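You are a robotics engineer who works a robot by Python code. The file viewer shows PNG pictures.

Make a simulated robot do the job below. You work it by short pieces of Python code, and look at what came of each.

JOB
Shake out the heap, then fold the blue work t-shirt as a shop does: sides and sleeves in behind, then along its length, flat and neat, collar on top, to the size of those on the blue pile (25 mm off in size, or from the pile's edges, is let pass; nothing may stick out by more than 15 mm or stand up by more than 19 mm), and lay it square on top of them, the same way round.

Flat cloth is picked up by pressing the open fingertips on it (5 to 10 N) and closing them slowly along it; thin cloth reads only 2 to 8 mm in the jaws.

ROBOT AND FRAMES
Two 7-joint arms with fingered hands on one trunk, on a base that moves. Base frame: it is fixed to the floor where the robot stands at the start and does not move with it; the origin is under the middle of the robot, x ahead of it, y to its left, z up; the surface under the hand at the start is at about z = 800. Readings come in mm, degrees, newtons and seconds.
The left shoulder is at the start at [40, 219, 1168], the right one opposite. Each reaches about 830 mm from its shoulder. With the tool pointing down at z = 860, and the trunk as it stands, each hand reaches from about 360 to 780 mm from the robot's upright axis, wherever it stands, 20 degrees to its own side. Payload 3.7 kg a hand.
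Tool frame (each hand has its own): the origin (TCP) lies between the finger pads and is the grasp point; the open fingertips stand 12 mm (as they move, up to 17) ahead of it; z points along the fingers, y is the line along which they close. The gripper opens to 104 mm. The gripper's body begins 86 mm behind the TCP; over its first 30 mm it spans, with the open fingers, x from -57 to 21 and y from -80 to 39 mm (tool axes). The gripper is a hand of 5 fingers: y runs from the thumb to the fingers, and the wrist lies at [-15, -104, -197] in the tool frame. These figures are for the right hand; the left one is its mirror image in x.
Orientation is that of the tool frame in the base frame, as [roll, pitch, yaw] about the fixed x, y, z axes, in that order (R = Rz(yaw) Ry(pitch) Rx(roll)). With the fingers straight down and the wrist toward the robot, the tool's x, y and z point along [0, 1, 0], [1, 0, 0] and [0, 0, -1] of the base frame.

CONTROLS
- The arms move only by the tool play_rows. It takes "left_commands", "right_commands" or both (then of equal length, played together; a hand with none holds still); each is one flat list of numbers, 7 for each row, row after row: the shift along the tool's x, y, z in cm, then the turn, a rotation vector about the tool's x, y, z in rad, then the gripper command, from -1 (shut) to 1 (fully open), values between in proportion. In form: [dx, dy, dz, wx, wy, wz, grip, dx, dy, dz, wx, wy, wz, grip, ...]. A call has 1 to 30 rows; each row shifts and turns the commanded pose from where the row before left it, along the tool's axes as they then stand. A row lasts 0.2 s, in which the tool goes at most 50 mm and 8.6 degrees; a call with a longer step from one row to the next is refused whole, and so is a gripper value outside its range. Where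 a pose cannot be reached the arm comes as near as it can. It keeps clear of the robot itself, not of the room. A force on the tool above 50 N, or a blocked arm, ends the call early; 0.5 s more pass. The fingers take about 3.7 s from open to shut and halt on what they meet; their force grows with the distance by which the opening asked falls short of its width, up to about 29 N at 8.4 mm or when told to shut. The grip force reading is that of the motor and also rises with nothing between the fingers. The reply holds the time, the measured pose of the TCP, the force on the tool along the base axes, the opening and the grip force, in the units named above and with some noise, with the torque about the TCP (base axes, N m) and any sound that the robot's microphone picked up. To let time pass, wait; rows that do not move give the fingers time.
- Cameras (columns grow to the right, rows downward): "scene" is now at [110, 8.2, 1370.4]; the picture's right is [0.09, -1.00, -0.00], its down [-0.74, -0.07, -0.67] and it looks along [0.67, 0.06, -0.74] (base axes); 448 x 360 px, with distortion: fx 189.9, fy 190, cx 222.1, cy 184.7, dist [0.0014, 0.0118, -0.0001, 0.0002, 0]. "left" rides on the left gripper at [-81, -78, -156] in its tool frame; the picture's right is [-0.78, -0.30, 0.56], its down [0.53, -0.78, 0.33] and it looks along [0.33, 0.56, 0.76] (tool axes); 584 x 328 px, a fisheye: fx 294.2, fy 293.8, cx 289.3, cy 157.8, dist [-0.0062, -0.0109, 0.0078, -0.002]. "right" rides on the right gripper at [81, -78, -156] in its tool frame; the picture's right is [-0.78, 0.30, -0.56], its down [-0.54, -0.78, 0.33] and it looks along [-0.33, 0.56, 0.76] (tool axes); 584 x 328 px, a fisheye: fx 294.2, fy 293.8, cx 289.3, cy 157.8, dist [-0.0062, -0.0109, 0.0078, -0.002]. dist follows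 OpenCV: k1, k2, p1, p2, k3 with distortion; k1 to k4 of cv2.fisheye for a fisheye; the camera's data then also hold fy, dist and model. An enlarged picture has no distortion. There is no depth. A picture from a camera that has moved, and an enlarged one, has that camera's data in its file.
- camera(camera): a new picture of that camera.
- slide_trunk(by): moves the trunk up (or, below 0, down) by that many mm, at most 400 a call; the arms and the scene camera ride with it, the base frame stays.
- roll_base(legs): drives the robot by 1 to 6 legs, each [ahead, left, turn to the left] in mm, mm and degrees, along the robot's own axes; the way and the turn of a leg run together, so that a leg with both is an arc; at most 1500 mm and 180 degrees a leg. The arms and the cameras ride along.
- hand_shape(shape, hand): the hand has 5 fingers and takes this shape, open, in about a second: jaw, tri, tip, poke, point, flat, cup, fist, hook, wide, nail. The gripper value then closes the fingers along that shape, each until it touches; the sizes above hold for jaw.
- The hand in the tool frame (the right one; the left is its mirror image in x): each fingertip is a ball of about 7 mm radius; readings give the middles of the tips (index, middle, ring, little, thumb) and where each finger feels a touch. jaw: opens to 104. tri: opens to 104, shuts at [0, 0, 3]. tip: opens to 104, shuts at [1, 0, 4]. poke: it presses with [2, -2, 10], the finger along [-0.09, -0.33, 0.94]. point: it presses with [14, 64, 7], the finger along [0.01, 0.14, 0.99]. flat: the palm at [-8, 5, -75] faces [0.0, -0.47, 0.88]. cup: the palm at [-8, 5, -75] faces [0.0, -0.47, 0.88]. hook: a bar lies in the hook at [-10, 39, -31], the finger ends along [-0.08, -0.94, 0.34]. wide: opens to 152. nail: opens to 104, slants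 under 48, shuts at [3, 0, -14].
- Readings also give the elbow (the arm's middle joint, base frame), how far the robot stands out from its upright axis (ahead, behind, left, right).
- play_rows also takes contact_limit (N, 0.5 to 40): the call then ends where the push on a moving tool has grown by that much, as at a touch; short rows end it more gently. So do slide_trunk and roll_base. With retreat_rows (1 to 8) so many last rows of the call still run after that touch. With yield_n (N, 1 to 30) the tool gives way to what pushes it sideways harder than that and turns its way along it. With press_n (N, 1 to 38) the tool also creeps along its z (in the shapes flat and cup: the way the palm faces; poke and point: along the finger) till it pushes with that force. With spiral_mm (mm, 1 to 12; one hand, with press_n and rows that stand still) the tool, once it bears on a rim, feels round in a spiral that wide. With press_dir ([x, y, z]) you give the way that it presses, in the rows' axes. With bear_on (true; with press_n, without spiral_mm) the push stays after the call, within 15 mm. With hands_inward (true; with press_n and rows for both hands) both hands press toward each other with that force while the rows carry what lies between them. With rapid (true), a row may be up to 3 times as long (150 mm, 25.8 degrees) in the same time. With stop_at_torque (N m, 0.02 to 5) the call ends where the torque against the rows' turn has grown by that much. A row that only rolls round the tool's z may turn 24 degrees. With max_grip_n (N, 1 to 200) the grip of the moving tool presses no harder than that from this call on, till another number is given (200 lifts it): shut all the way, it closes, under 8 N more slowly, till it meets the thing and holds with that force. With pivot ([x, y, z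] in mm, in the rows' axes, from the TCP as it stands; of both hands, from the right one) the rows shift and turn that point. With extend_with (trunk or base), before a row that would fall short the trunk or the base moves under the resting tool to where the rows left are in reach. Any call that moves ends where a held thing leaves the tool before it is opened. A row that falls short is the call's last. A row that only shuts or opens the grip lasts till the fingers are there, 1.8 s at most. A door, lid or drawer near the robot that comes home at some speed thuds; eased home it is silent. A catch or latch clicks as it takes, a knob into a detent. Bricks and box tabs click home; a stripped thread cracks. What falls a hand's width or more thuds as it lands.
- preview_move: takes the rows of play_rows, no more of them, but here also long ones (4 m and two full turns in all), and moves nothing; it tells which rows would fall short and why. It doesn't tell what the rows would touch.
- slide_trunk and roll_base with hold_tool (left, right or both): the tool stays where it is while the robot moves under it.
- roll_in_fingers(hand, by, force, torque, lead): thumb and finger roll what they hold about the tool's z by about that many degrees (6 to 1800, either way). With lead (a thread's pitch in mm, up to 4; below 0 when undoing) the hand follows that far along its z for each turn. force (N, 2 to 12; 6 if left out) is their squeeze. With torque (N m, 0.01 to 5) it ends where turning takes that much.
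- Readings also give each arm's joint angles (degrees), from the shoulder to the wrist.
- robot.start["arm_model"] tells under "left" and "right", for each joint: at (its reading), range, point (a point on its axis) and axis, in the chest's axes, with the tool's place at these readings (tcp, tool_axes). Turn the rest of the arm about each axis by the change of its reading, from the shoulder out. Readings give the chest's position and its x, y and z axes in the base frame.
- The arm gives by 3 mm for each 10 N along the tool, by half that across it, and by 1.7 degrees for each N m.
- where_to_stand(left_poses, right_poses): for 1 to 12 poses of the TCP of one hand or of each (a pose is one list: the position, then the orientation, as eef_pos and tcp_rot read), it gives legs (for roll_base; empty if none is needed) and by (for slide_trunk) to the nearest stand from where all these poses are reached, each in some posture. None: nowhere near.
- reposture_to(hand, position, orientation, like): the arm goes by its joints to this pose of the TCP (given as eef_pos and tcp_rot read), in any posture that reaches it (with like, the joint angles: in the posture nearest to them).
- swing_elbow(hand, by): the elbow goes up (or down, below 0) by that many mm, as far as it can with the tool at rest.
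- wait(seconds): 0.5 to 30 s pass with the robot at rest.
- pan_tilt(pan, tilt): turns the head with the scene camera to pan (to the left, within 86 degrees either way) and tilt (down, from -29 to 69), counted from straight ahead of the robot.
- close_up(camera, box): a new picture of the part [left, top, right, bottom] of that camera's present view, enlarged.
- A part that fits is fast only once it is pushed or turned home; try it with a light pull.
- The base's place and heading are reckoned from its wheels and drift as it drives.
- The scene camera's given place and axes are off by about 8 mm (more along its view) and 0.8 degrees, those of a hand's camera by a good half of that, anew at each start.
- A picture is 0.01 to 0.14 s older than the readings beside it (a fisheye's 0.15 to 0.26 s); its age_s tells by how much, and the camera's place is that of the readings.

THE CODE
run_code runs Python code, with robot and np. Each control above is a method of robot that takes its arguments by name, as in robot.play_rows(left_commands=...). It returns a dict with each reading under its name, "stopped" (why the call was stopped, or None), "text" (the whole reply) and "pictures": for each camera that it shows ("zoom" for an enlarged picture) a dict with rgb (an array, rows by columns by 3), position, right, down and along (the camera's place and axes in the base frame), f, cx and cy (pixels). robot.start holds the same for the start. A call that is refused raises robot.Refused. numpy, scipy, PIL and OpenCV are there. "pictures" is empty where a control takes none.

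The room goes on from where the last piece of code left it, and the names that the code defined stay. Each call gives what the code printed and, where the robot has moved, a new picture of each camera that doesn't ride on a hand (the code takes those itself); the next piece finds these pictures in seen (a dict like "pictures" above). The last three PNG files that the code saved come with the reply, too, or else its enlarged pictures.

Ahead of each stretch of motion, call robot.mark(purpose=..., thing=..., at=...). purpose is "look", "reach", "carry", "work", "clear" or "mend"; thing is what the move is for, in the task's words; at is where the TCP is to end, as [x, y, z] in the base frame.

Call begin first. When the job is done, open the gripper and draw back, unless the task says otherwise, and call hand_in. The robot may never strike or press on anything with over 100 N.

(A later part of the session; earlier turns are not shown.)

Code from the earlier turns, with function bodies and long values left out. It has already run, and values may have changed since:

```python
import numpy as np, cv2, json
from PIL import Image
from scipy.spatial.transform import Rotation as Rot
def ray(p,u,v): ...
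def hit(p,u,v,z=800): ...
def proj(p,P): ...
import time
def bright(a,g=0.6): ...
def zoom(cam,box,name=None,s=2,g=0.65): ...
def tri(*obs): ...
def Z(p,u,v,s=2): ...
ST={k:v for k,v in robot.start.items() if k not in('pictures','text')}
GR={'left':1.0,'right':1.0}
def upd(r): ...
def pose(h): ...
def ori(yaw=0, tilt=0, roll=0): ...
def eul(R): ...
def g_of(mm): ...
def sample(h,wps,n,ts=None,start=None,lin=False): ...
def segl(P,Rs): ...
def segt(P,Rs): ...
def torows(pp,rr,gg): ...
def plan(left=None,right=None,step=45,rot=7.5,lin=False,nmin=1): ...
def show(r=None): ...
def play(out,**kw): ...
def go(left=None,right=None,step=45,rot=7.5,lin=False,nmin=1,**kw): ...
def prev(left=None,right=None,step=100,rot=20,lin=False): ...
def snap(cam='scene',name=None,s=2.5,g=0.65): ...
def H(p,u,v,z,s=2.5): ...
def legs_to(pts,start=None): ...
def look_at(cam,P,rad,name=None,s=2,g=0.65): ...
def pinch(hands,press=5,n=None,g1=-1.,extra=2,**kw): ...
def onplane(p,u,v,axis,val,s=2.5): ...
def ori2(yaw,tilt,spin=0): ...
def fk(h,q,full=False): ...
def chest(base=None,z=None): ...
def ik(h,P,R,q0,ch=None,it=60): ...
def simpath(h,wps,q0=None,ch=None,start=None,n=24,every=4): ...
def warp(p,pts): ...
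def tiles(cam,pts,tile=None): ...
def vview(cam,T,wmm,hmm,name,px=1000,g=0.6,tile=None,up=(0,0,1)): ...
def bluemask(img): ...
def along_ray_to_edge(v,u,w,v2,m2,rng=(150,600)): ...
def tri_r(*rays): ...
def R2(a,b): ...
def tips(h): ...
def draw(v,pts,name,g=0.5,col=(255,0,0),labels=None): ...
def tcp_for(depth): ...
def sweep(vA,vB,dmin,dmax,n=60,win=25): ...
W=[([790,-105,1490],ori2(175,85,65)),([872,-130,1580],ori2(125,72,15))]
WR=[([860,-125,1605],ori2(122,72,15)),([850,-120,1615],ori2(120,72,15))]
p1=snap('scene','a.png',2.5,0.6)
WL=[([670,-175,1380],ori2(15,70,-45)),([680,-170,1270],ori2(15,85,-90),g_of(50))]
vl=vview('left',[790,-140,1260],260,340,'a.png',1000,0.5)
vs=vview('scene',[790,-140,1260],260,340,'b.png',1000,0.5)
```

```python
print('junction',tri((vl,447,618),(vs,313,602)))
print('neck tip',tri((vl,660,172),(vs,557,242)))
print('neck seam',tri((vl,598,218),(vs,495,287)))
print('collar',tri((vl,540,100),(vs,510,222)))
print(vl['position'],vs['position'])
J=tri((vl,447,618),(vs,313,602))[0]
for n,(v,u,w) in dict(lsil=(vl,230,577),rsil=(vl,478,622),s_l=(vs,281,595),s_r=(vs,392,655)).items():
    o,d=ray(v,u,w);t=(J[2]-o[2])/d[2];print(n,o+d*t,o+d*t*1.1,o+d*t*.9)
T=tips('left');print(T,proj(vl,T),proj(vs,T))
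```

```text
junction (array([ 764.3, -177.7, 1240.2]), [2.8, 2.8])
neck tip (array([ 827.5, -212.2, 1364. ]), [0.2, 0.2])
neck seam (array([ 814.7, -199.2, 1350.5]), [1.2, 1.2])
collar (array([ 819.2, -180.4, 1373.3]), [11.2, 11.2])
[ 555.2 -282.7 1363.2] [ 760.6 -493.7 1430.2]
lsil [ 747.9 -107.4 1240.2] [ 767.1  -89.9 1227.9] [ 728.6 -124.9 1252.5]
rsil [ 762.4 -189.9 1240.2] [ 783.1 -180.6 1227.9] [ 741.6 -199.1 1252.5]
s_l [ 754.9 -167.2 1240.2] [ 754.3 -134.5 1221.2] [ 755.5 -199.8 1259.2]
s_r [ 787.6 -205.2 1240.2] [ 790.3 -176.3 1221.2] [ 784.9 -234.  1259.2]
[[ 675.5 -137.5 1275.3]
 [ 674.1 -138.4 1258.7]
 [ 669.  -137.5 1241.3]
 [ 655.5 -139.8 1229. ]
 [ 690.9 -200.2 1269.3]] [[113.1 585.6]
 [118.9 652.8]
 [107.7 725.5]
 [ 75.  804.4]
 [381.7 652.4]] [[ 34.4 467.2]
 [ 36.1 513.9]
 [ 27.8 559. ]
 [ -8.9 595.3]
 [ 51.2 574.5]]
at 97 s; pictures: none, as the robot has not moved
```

```python
Rg=ori2(66,90,-90);ez=Rg.apply([0,0,1]);ey=Rg.apply([0,1,0])
Tg=np.array([773,-155,1243.])
W=[([705,-205,1255],ori2(42,88,-90),g_of(48)),(Tg-55*ez,Rg,g_of(48))]
simpath('left',W+[(Tg,Rg)],every=6);prev(left=W+[(Tg,Rg)])
go(left=W,step=25);show()
vl=vview('left',[775,-160,1245],200,240,'a.png',1000,0.5)
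vs=vview('scene',[775,-160,1245],260,260,'b.png',800,0.5)
```

```text
l 6 [ 691. -196. 1261.] q [ 54.  21. -19. 144.  28. -93. 120.] err 5 1 elb [ 429. -334. 1008.]
l 7 [ 693. -199. 1260.] q [ 56.  21. -22. 144.  25. -96. 122.] err 10 2 elb [ 434. -326. 1017.]
l 8 [ 696. -202. 1259.] q [  58.   18.  -24.  144.   20. -100.  122.] err 15 2 elb [ 450. -318. 1020.]
l 9 [ 699. -204. 1257.] q [  57.   11.  -25.  144.   13. -106.  118.] err 17 3 elb [ 487. -312. 1013.]
l 10 [ 702. -205. 1256.] q [  53.   -3.  -23.  144.   -1. -110.  104.] err 18 3 elb [ 562. -321.  991.]
l 11 [ 706. -205. 1255.] q [  44.  -23.  -20.  144.  -20. -105.   83.] err 18 3 elb [ 670. -367.  974.]
l 12 [ 709. -205. 1253.] q [  42.  -23.  -24.  144.  -26. -104.   85.] err 15 2 elb [ 671. -374.  967.]
l 13 [ 713. -205. 1252.] q [  41.  -23.  -29.  144.  -32. -102.   86.] err 12 2 elb [ 673. -382.  960.]
l 14 [ 717. -205. 1250.] q [  39.  -23.  -32.  144.  -36. -101.   88.] err 8 1 elb [ 674. -390.  953.]
l 18 [ 738. -205. 1244.] q [ 36. -23. -45. 139. -54. -99.  96.] err 0 0 elb [ 677. -403.  943.]
l 24 [ 773. -155. 1243.] q [ 40. -23. -45. 123. -57. -95. 109.] err 0 0 elb [ 676. -387.  957.]
4 rows: left hand would fall short: row 1, 2, 3, 4 (row 1: joint 4 at its end (1 is at the shoulder); short by 6.0 mm and 2.0 degrees; another posture of the arm reaches the last pose; with extend_with the robot looks for a place from which the rows are in reach)
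left fingertips at the last pose, as now bent (base frame): [[746.0, -138.0, 1248.0], [746.0, -138.0, 1231.0], [743.0, -141.0, 1214.0], [736.0, -151.0, 1200.0], [805.0, -165.0, 1242.0]]
L p=[ 688.4 -191.2 1262.7] rot=[ 173.6   86.5 -159.1] F=[-1.   2.4  1.2] open=49.4 gf=0.1 elbow=[ 425.  -339.  1002.1]
   q=[ 52.5  22.1 -16.5 144.2  31.  -91.  117.7]
R p=[ 851.7 -119.6 1615.4] rot=[ 108.4  -14.1 -154.7] F=[ 0.3  0.3 -1.2] open=1.8 gf=29.3 elbow=[1106.1 -333.2 1329. ]
   q=[ 121.    26.4  -44.7   82.6 -135.1   63.8 -128.8]
t=98.3 base=[762.3, -621.2, 90.6] chest=[762.8, -617.7, 1166.9] out=[530.0, 340.0, 400.0, 430.0] head=[0.0, 11.9] stopped=None
at 99 s; pictures: scene, a.png, b.png
```

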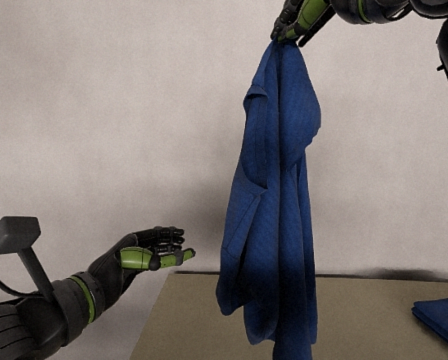

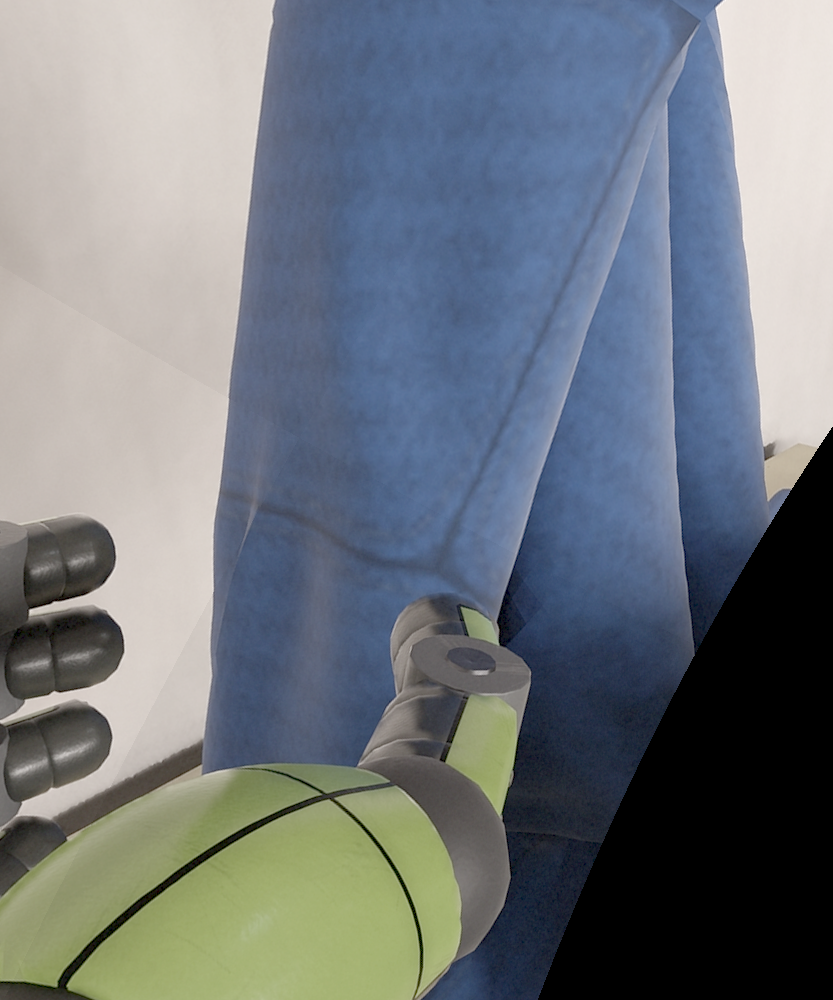

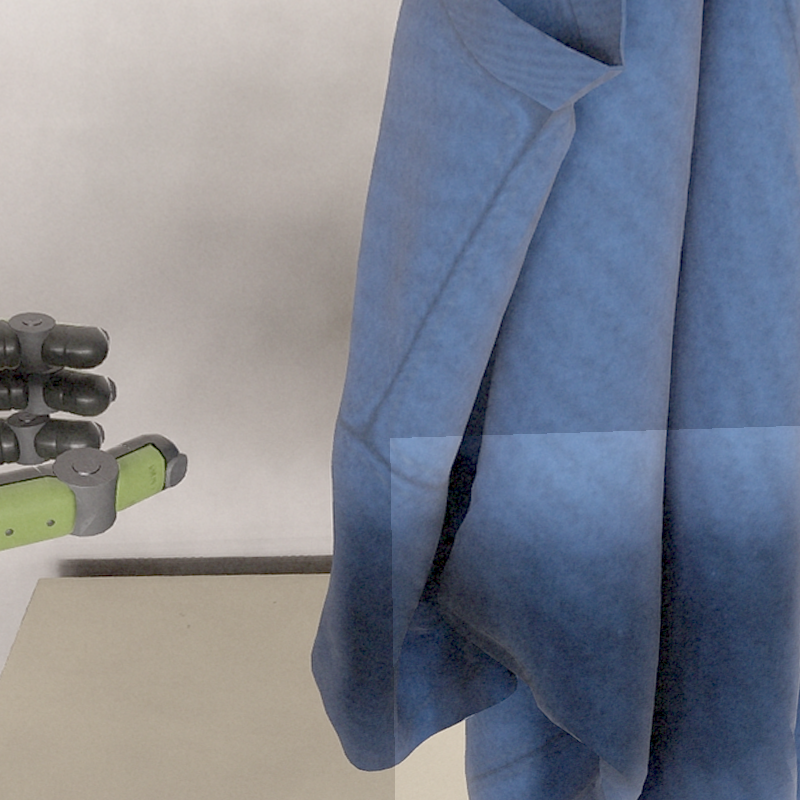

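```python
def ok(left=None,right=None,**kw):
    r=prev(left,right,**kw);return 'every row is in reach' in r['text']
r=upd(robot.roll_base(legs=[[-140,0,0]],hold_tool='both'));show()
W=[([712,-205,1252],ori2(45,88,-90),g_of(48)),(Tg-55*ez,Rg,g_of(48))]
simpath('left',W+[(Tg,Rg)],every=6)
if ok(left=W+[(Tg,Rg)]):
    go(left=W,step=25);show()
    vl=vview('left',[775,-160,1245],200,240,'a.png',1000,0.5)
    vs=vview('scene',[775,-160,1245],260,260,'b.png',800,0.5)
```

```text
L p=[ 688.5 -195.5 1263.2] rot=[ 173.7   86.4 -159.2] F=[-1.2  1.9  1.3] open=49.4 gf=0.0 elbow=[ 445.1 -471.8 1007.1]
   q=[ 54.4  18.8 -18.4 115.8  30.9 -69.1 103.6]
R p=[ 850.6 -124.8 1615.5] rot=[ 108.4  -14.2 -154.7] F=[ 0.2  0.2 -1.1] open=1.8 gf=28.8 elbow=[1048.  -459.8 1337.1]
   q=[ 120.6   15.2  -48.4   49.2 -130.    41.5 -146.4]
t=102.7 base=[763.5, -765.7, 90.9] chest=[764.5, -761.5, 1166.6] out=[670.0, 340.0, 380.0, 360.0] head=[0.0, 11.9] stopped=None
l 6 [ 703. -204. 1255.] q [ 53.  12. -25. 121.   9. -78. 113.] err 0 0 elb [ 481. -469.  995.]
l 12 [ 722. -205. 1249.] q [ 54.   5. -33. 120. -13. -86. 120.] err 0 0 elb [ 524. -463.  993.]
l 18 [ 745. -205. 1243.] q [ 55.  -2. -42. 114. -31. -94. 126.] err 0 0 elb [ 568. -459. 1000.]
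l 24 [ 773. -155. 1243.] q [ 59.  -7. -43.  98. -34. -88. 133.] err 0 0 elb [ 593. -450. 1021.]
3 rows: every row is in reach
left fingertips at the last pose, as now bent (base frame): [[746.0, -138.0, 1249.0], [747.0, -138.0, 1232.0], [744.0, -141.0, 1215.0], [738.0, -151.0, 1201.0], [804.0, -165.0, 1243.0]]
L p=[ 751.4 -204.7 1243. ] rot=[-23.6  89.8  42.6] F=[-1.5  1.3  0.9] open=48.6 gf=0.0 elbow=[ 545.3 -437.8 1037.2]
   q=[  63.6    2.1  -51.6  111.8  -27.9 -101.8  137. ]
R p=[ 851.7 -124.3 1615.2] rot=[ 108.5  -14.3 -154.7] F=[ 0.2  0.2 -1.1] open=1.8 gf=29.1 elbow=[1048.1 -461.  1337.1]
   q=[ 120.6   15.2  -48.4   49.1 -129.9   41.5 -146.5]
t=104.9 base=[763.5, -765.6, 90.9] chest=[765.0, -761.3, 1166.6] out=[670.0, 340.0, 290.0, 370.0] head=[0.0, 11.9] stopped=None
at 106 s; pictures: scene, a.png, b.png
```

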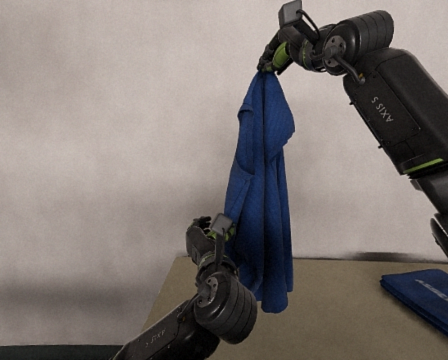

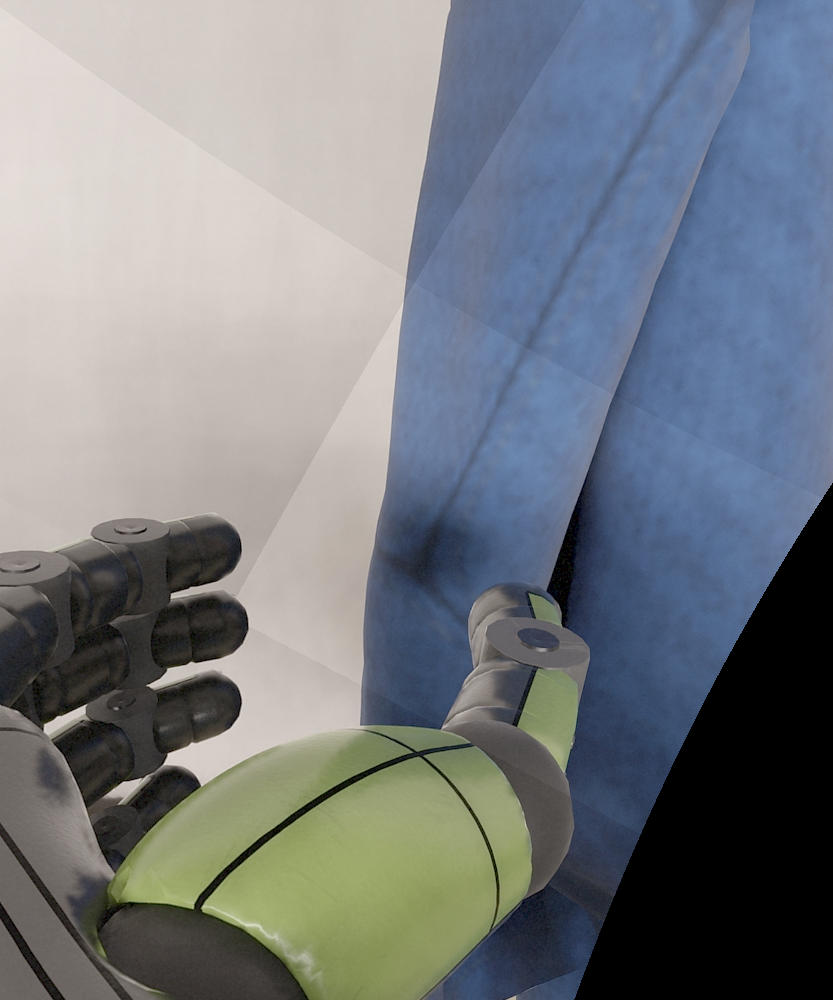

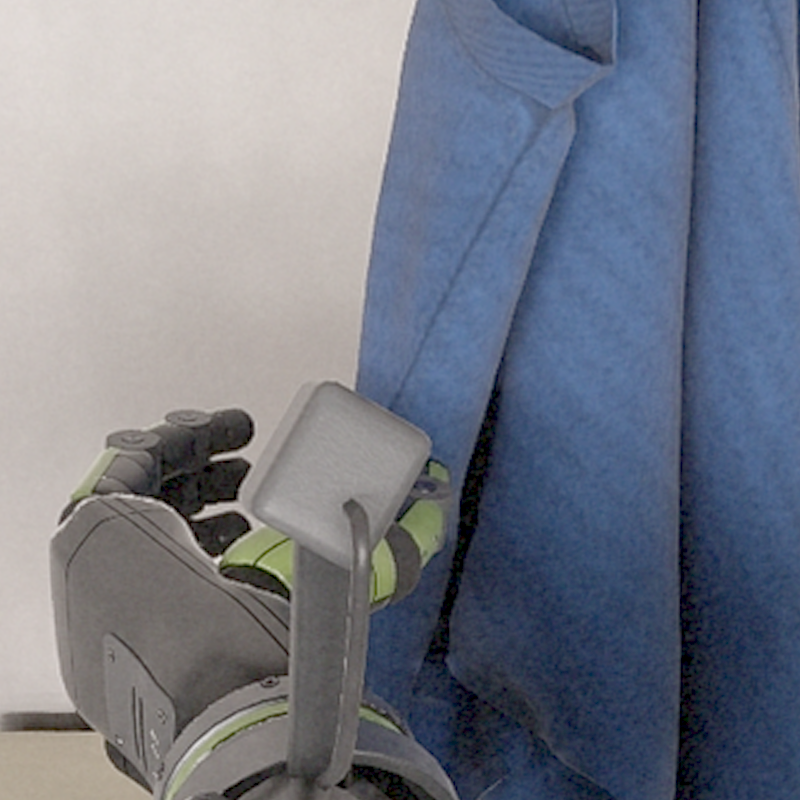

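```python
T=tips('left');pp_=proj(vl,T);print(pp_)
seenp=np.array([(210,548),(215,623),(208,703),(512,620)]);off=(seenp-pp_[[0,1,2,4]]).mean(0);print(off)
rl=ray(vl,425-off[0],570-off[1])
print('junction',tri_r(rl,(np.array([555.2,-287,1363.2]),np.array([762,-175,1241])-np.array([555.2,-287,1363.2]))))
for n,(u,w) in dict(lsil=(370,580),j=(425,570),rsil=(550,585),dark_r=(578,580)).items():
    o,d=ray(vl,u-off[0],w-off[1]);print(n,[ (o+d*(y-o[1])/d[1]).round() for y in(-185,-170,-150)])
print('neck',tri((vl,738-off[0],0-off[1]),(vs,545,122)))
```

```text
[[181.4 534.4]
 [193.  607.9]
 [183.3 681.2]
 [148.9 772.3]
 [475.5 608.1]]
[27.9 15.6]
junction [ 769.8 -170.9 1236. ]
lsil [array([ 757., -185., 1240.]), array([ 757., -170., 1233.]), array([ 757., -150., 1224.])]
j [array([ 769., -185., 1242.]), array([ 770., -170., 1235.]), array([ 771., -150., 1227.])]
rsil [array([ 796., -185., 1237.]), array([ 799., -170., 1230.]), array([ 803., -150., 1222.])]
dark_r [array([ 803., -185., 1238.]), array([ 806., -170., 1232.]), array([ 811., -150., 1223.])]
neck (array([ 812.7, -222.7, 1347.3]), [0.9, 0.9])
at 106 s; pictures: none, as the robot has not moved
```

```python
W=[([771,-200,1241],Rg,g_of(56)),([780,-157,1240],Rg,g_of(56))]
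if ok(left=W):
    go(left=W,step=16);show()
    vl=vview('left',[775,-160,1245],200,240,'a.png',1000,0.5)
```

```text
1 rows: every row is in reach
left fingertips at the last pose, as now bent (base frame): [[752.0, -140.0, 1246.0], [753.0, -141.0, 1229.0], [751.0, -144.0, 1213.0], [744.0, -154.0, 1198.0], [810.0, -167.0, 1240.0]]
L p=[ 780.2 -157.3 1239.1] rot=[ 136.8   89.9 -157.6] F=[-1.4  1.3  0.8] open=55.0 gf=0.0 elbow=[ 565.2 -433.8 1048.1]
   q=[ 65.6  -1.6 -51.6  98.7 -27.6 -93.5 140.8]
R p=[ 852.2 -124.1 1615.3] rot=[ 108.5  -14.3 -154.8] F=[ 0.2  0.2 -1.3] open=1.8 gf=29.3 elbow=[1047.9 -459.9 1336.8]
   q=[ 120.6   15.2  -48.4   49.3 -130.    41.5 -146.4]
t=108.5 base=[763.5, -765.6, 90.9] chest=[765.4, -761.0, 1167.0] out=[670.0, 340.0, 280.0, 370.0] head=[0.0, 11.9] stopped=None
at 110 s; pictures: scene, a.png
```

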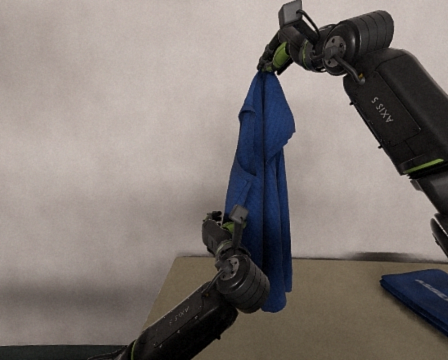

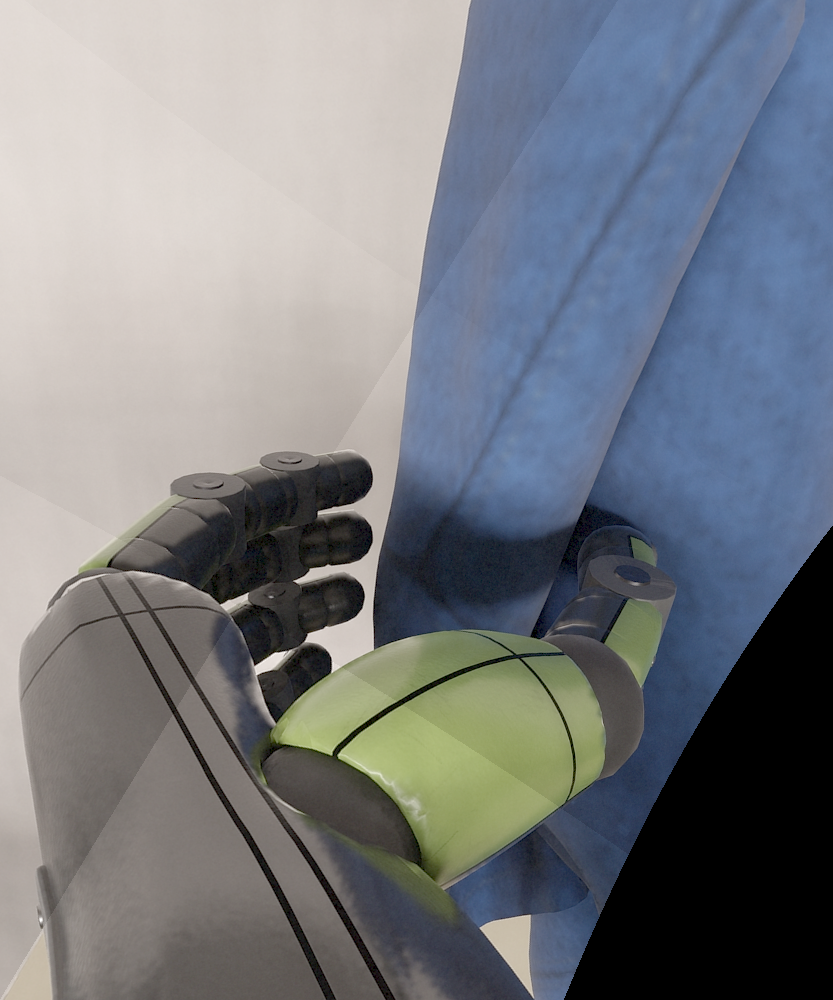

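```python
p,_=pose('left')
go(left=[(p+4*ez,Rg,-1.0)],nmin=10)
r=upd(robot.play_rows(left_commands=[0,0,0,0,0,0,-1]*2));show()
vl=vview('left',[775,-160,1245],200,240,'a.png',1000,0.45)
```

```text
L p=[ 781.7 -153.6 1239.8] rot=[113.2  89.8 179.3] F=[-1.5  1.3  0.4] open=5.0 gf=28.7 elbow=[ 564.  -432.  1054.9]
   q=[ 66.8  -1.4 -52.8  97.3 -26.8 -93.9 142.2]
R p=[ 852.  -124.3 1615.4] rot=[ 108.5  -14.3 -154.7] F=[ 0.2  0.1 -1.4] open=1.8 gf=29.2 elbow=[1048.9 -459.9 1336.9]
   q=[ 120.4   15.3  -48.4   49.6 -130.1   41.6 -146.2]
t=114.4 base=[763.5, -765.6, 90.9] chest=[765.4, -761.1, 1167.6] out=[670.0, 340.0, 280.0, 370.0] head=[0.0, 11.9] stopped=None
at 116 s; pictures: scene, a.png
```

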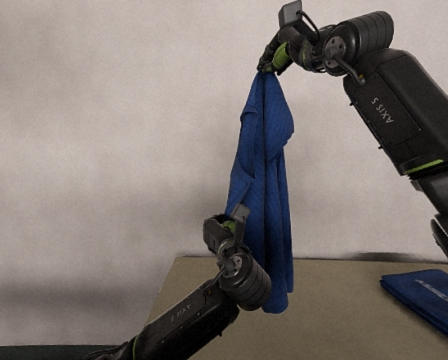

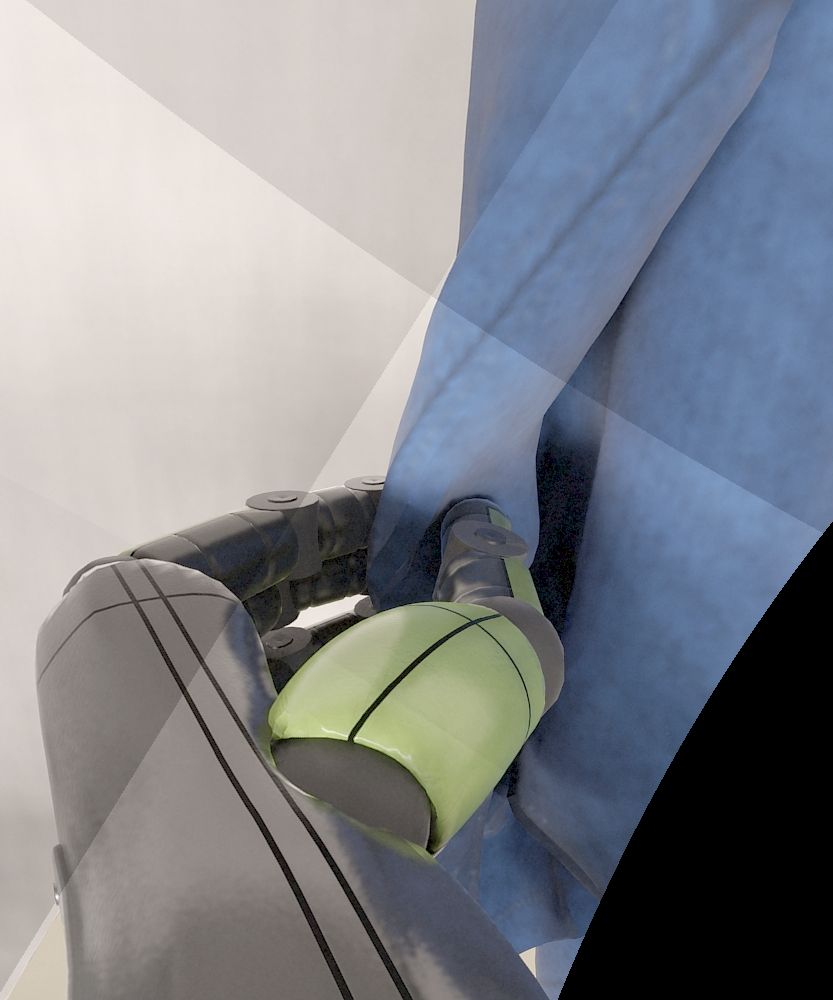

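```python
robot.mark(purpose='work',thing='blue work t-shirt: spread and shake out',at=[615,-150,1570])
WL=[([690,-160,1330],ori2(62,82,-62)),([630,-155,1450],ori2(68,72,-30)),([612,-150,1570],ori2(78,65,0))]
WR=[([895,-132,1605],ori2(115,70,10)),([955,-142,1590],ori2(108,68,5)),([992,-150,1570],ori2(102,65,0))]
simpath('left',WL,every=6)
o=plan(WL,WR,step=35);print(np.linalg.norm(o['left'][1][0]-o['right'][1][0],axis=1))
if ok(left=WL,right=WR):
    play(o);time.sleep(2);show()
    p1=snap('scene','a.png',2.5,0.6)
```

```text
l 6 [ 707. -160. 1308.] q [ 74.  16. -49. 108. -12. -85. 121.] err 0 0 elb [ 469. -428. 1096.]
l 12 [ 655. -158. 1386.] q [ 86.  28. -48. 105.   5. -74.  99.] err 0 0 elb [ 407. -442. 1162.]
l 18 [ 625. -154. 1474.] q [102.  32. -51.  92.  24. -61.  71.] err 0 0 elb [ 388. -461. 1239.]
l 24 [ 612. -150. 1570.] q [120.  26. -56.  66.  47. -53.  32.] err 0 0 elb [ 418. -482. 1325.]
[383.2 369.9 359.2 351.1 345.2 341.8 342.3 345.8 350.5 354.5 358.9 365.1 372.3 380. ]
5 rows: every row is in reach
left fingertips at the last pose, as now bent (base frame): [[615.0, -142.0, 1578.0], [600.0, -142.0, 1575.0], [585.0, -143.0, 1573.0], [568.0, -150.0, 1580.0], [609.0, -151.0, 1567.0]]
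right fingertips at the last pose, as now bent (base frame): [[983.0, -145.0, 1576.0], [1000.0, -139.0, 1579.0], [1017.0, -144.0, 1573.0], [1034.0, -150.0, 1580.0], [994.0, -150.0, 1575.0]]
L p=[ 610.7 -150.5 1569.5] rot=[114.8   0.3 168. ] F=[-0.8  0.7 -0.5] open=1.4 gf=28.8 elbow=[ 416.9 -483.2 1323. ]
   q=[120.1  26.1 -55.4  66.8  46.6 -53.4  31.8]
R p=[ 990.7 -151.4 1570.6] rot=[ 115.     0.1 -167.8] F=[-0.2  0.7 -0.4] open=1.8 gf=29.0 elbow=[1146. -489. 1310.]
   q=[ 119.3   34.4  -51.9   66.4 -125.5   52.9 -158.9]
t=119.5 base=[763.5, -765.6, 90.9] chest=[765.1, -761.6, 1166.0] out=[640.0, 340.0, 420.0, 460.0] head=[0.0, 11.9] stopped=None
at 122 s; pictures: scene, a.png
```

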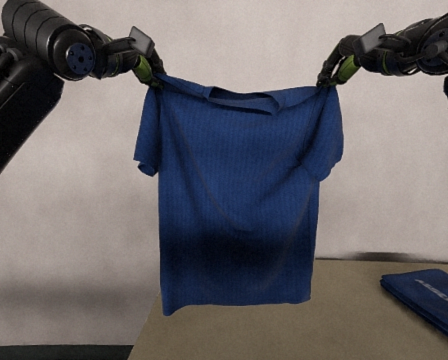

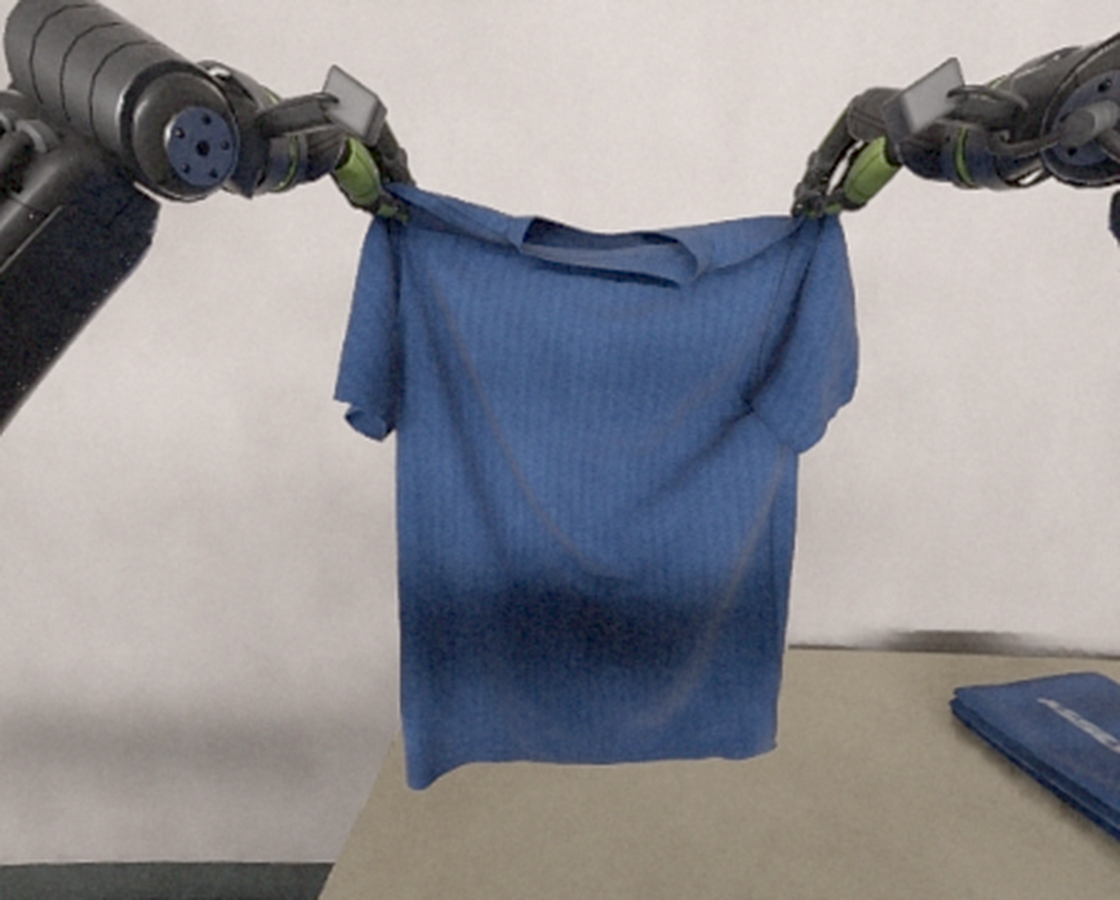

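```python
vs=vview('scene',[800,-150,1250],700,820,'b.png',1100,0.55)
vl=vview('left',[630,-150,1555],200,200,None,700,0.5)
vr=vview('right',[975,-150,1555],200,200,None,700,0.5)
Image.fromarray(bright(np.hstack([vl['rgb'],vr['rgb']]),.5)).save('a.png')
for n,(u,v) in dict(hemL=(410,785),hemM=(590,765),hemR=(777,748),pitL=(397,430),pitR=(798,455),slL=(335,400),slR=(855,395),neckL=(520,245),neckR=(697,275),handL=(400,205),handR=(812,215)).items(): print(n,onplane(p1,u,v,1,-150))
```

```text
hemL [ 576.7 -150.   919.4]
hemM [ 797.4 -150.   950.8]
hemR [1019.  -150.   978.6]
pitL [ 591.1 -150.  1359.1]
pitR [1007.4 -150.  1333.6]
slL [ 529.3 -150.  1390. ]
slR [1057.5 -150.  1395.3]
neckL [ 722.  -150.  1537.5]
neckR [ 892.3 -150.  1510. ]
handL [ 609.3 -150.  1572.8]
handR [ 995.6 -150.  1561.9]
at 122 s; pictures: b.png, a.png
```

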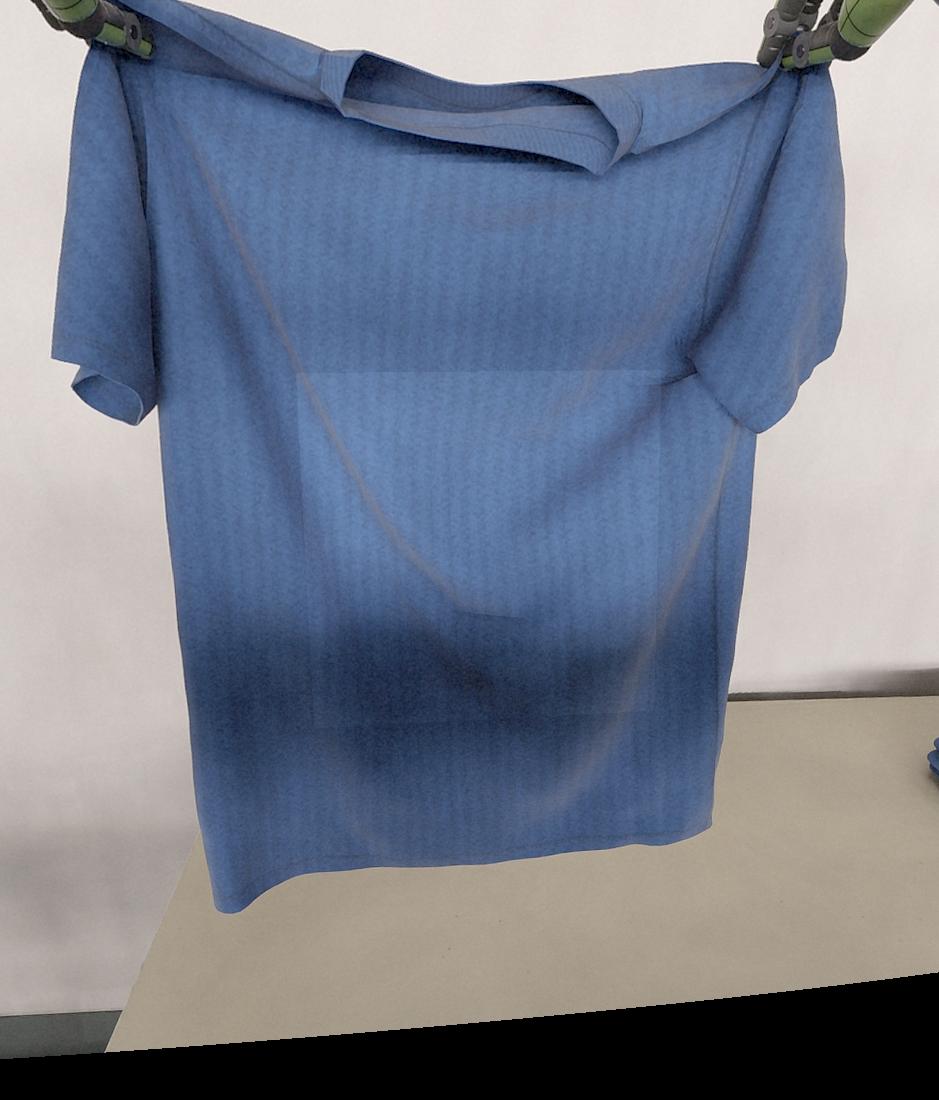

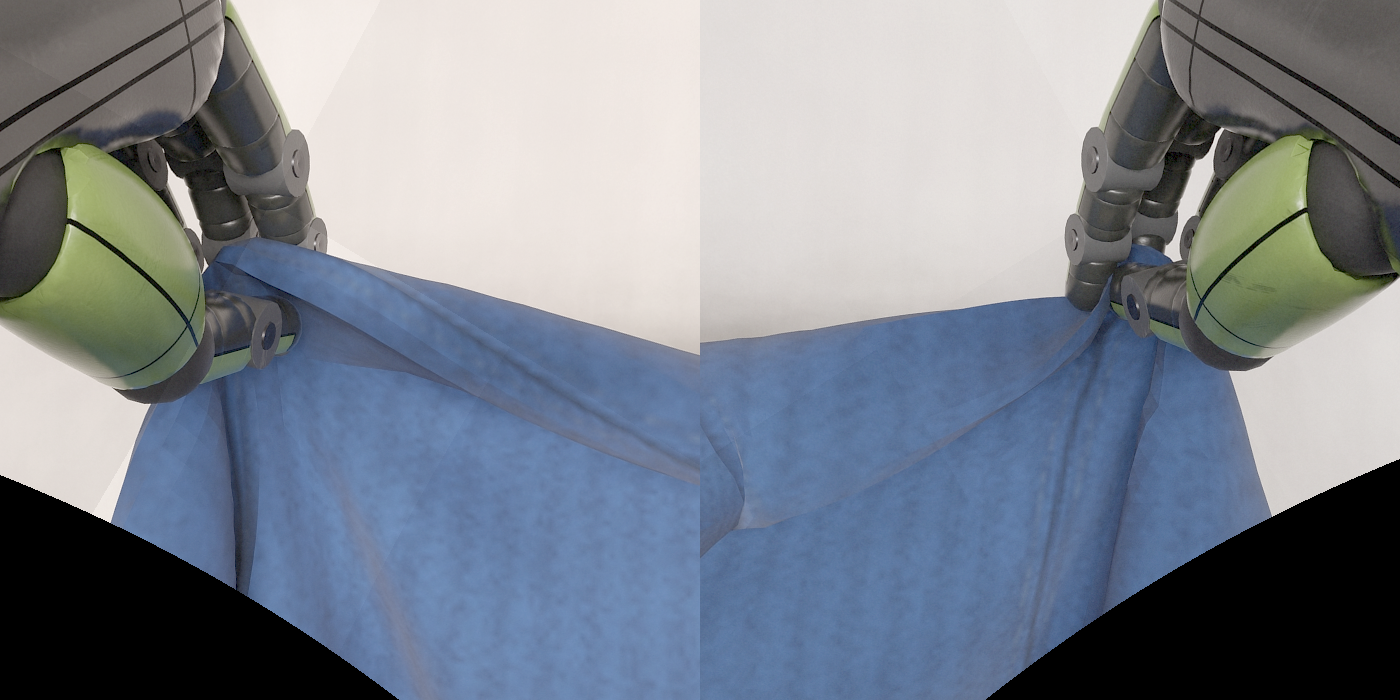

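```python
go(left=[([602,-150,1570],ori2(78,60,0))],right=[([999,-150,1570],ori2(102,60,0))],step=5);show()
if abs(ST['left_force'][0]-ST['right_force'][0])<6:
    def shk(x,yaw):
        o=[]
        for k in range(2): o+=[([x,-125,1500],ori2(yaw,48,0)),([x,-125,1500],ori2(yaw,48,0)),([x,-155,1580],ori2(yaw,62,0)),([x,-155,1580],ori2(yaw,62,0))]
        return o
    out={}
    for h,x,yaw in(('left',603,78),('right',998,102)):
        w=shk(x,yaw);p0,r0=pose(h);pp=np.array([p0]+[a[0] for a in w],float);rr=Rot.concatenate([r0]+[a[1] for a in w]);gg=-np.ones(len(pp))
        out[h]=(torows(pp,rr,gg),(pp,rr,gg))
    play(out,rapid=True);time.sleep(2.5);show()
p1=snap('scene','a.png',2.5,0.6)
```

```text
L p=[ 602.  -150.  1570.2] rot=[120.   -0.3 168. ] F=[ 0.2  0.9 -0.8] open=1.3 gf=29.0 elbow=[ 425.9 -488.  1337. ]
   q=[123.   24.3 -55.2  60.4  52.8 -57.1  24.9]
R p=[ 998.8 -149.7 1570.2] rot=[ 119.7   -0.1 -168.1] F=[-1.   0.2 -0.3] open=1.8 gf=28.9 elbow=[1136.9 -492.  1324. ]
   q=[ 122.3   32.5  -52.4   60.3 -121.5   57.  -163.6]
t=122.3 base=[763.5, -765.6, 90.9] chest=[765.1, -761.7, 1166.0] out=[640.0, 340.0, 410.0, 450.0] head=[0.0, 11.9] stopped=None
L p=[ 603.1 -149.3 1576.7] rot=[118.4   0.  167.9] F=[ 0.1  1.3 -1.2] open=0.7 gf=28.8 elbow=[ 425.1 -489.1 1338.8]
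   q=[123.3  24.5 -55.7  60.8  52.2 -55.7  26.1]
R p=[ 997.6 -149.8 1576.9] rot=[ 118.8    0.  -167.9] F=[-0.7  0.6 -0.5] open=1.8 gf=28.7 elbow=[1134.8 -492.  1326.1]
   q=[ 122.4   32.1  -51.4   60.1 -122.1   56.8 -164. ]
t=124.6 base=[763.5, -765.7, 90.9] chest=[765.0, -759.6, 1166.5] out=[640.0, 340.0, 410.0, 450.0] head=[0.0, 11.9] stopped=None
at 127 s; pictures: scene, a.png
```

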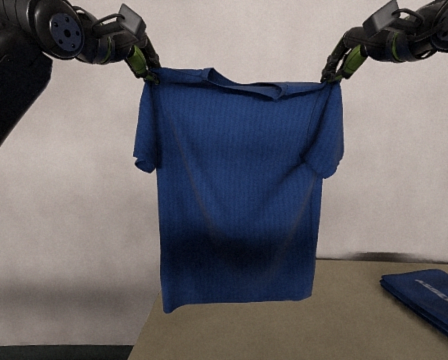

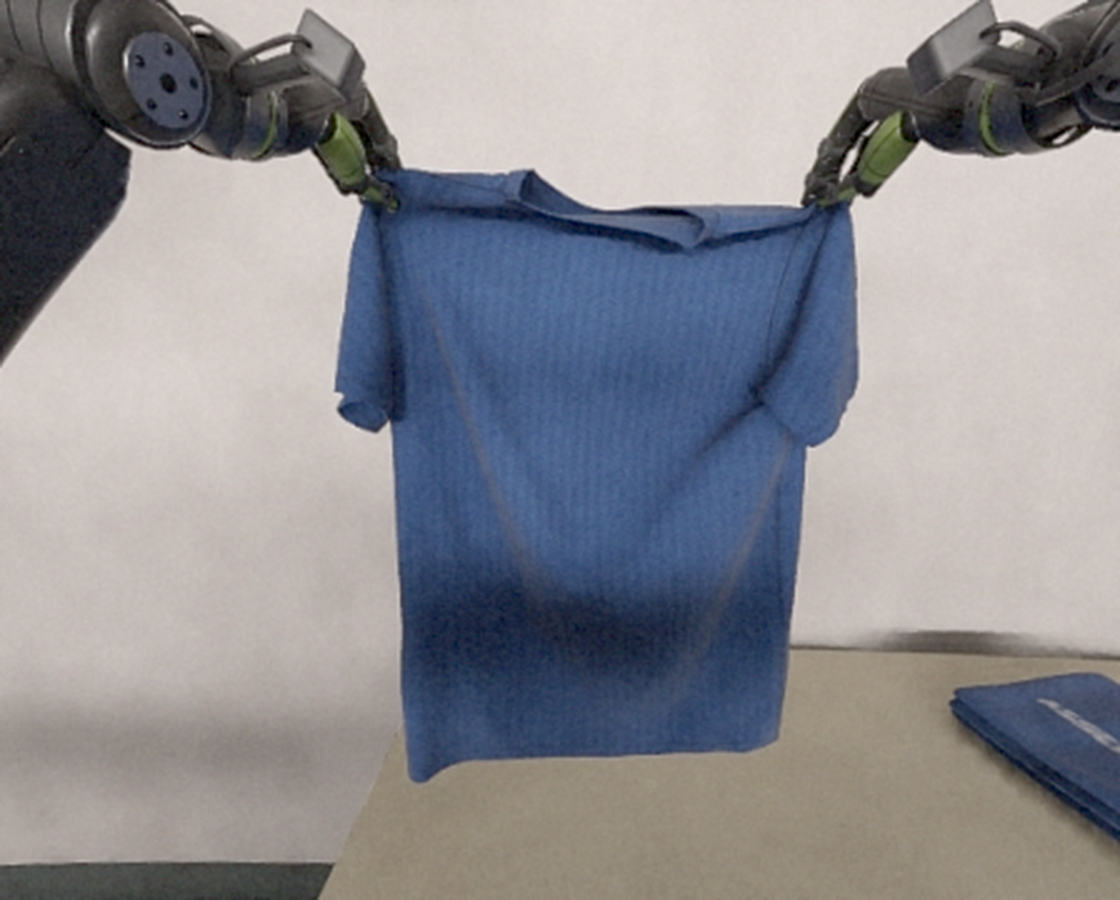

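```python
vl=vview('left',[620,-150,1565],160,160,None,600,0.5)
vr=vview('right',[980,-150,1565],160,160,None,600,0.5)
Image.fromarray(bright(np.hstack([vl['rgb'],vr['rgb']]),.5)).save('a.png')
def ortho(cam,x0,x1,y0,y1,z=803,k=1.2,name=None,g=0.55,grid=100,tile=None,marks=None):
    xs=x0+np.arange(int((x1-x0)*k))/k;ys=y1-np.arange(int((y1-y0)*k))/k
    X,Y=np.meshgrid(xs,ys);pts=np.stack([X,Y,np.full_like(X,z)],-1)
    img,p=tiles(cam,pts,tile);o=dict(rgb=img,x0=x0,y1=y1,k=k,z=z,cam=p['position'])
    if name: osave(o,name,g,grid,marks)
    return o
def osave(o,name,g=.55,grid=100,marks=None,lines=None):
    im=bright(o['rgb'],g).copy();k=o['k'];h,w=im.shape[:2];px=lambda x,y:(int(round((x-o['x0'])*k)),int(round((o['y1']-y)*k)))
    if grid:
        gx=np.arange(np.ceil(o['x0']/grid)*grid,o['x0']+w/k,grid);gy=np.arange(np.floor(o['y1']/grid)*grid,o['y1']-h/k,-grid)
        for x in gx:
            cv2.putText(im,str(int(x)),(px(x,0)[0]-16,12),0,.42,(255,255,0),1)
            for y in gy: cv2.drawMarker(im,px(x,y),(255,255,0),cv2.MARKER_CROSS,7,1)
        for y in gy: cv2.putText(im,str(int(y)),(2,px(0,y)[1]+4),0,.42,(255,255,0),1)
    for m in (marks if marks is not None else []): cv2.drawMarker(im,px(m[0],m[1]),(255,0,0),cv2.MARKER_TILTED_CROSS,10,1)
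    for l in (lines or []): cv2.polylines(im,[np.array([px(*q[:2]) for q in l],np.int32)],False,(255,60,60),1,cv2.LINE_AA)
    Image.fromarray(im).save(name)
vp=vview('scene',[1600,0,830],450,350,'b.png',900,0.55)
def feas(h,P,Rs,st,q0,cz=1167):
    ch=chest(st,cz);best=None
    for R in Rs:
        q,ep,er,el=ik(h,P,R,q0,ch,it=80)
        if ep<2 and er<1:
            c,C=ch;p,T,pts,ax=fk(h,q,True);w=pts[5]
            return q,w,el
    return None
for hd in(120,135,150,165,180):
  for yr in(-640,-720):
    s=''
    for z,tl in((1430,55),(1130,30),(830,0)):
        okx=[]
        for dx in range(-650,0,50):
            st=(1000,yr,hd);good=True
            for h,y,yaw in(('left',-325,150),('right',70,150)):
                c,C=chest(st,1167);R=ori(yaw,tl);w=C.T@(np.array([1000+dx,y,z])+R.apply([0,-104,-197])-c)
                d=np.linalg.norm(w-np.array([37,219 if h=='left' else -219,0]))
                if d>595 or d<260 or w[0]<230 and abs(w[1])<330: good=False
            if good: okx.append(dx)
        s+=f' z{z}: {okx[0] if okx else None}..{okx[-1] if okx else None}'
    print(hd,yr,s)
```

```text
120 -640  z1430: None..None z1130: -300..-250 z830: -150..-150
120 -720  z1430: None..None z1130: -200..-150 z830: None..None
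135 -640  z1430: -350..-350 z1130: -400..-300 z830: -250..-200
135 -720  z1430: None..None z1130: -300..-200 z830: -100..-100
150 -640  z1430: -450..-350 z1130: -500..-350 z830: -350..-250
150 -720  z1430: -300..-300 z1130: -400..-300 z830: -250..-200
165 -640  z1430: -500..-400 z1130: -550..-350 z830: -450..-300
165 -720  z1430: -400..-400 z1130: -450..-350 z830: -300..-50
180 -640  z1430: -500..-450 z1130: -550..-400 z830: -450..-350
180 -720  z1430: None..None z1130: -450..-400 z830: -250..-50
at 127 s; pictures: a.png, b.png
```

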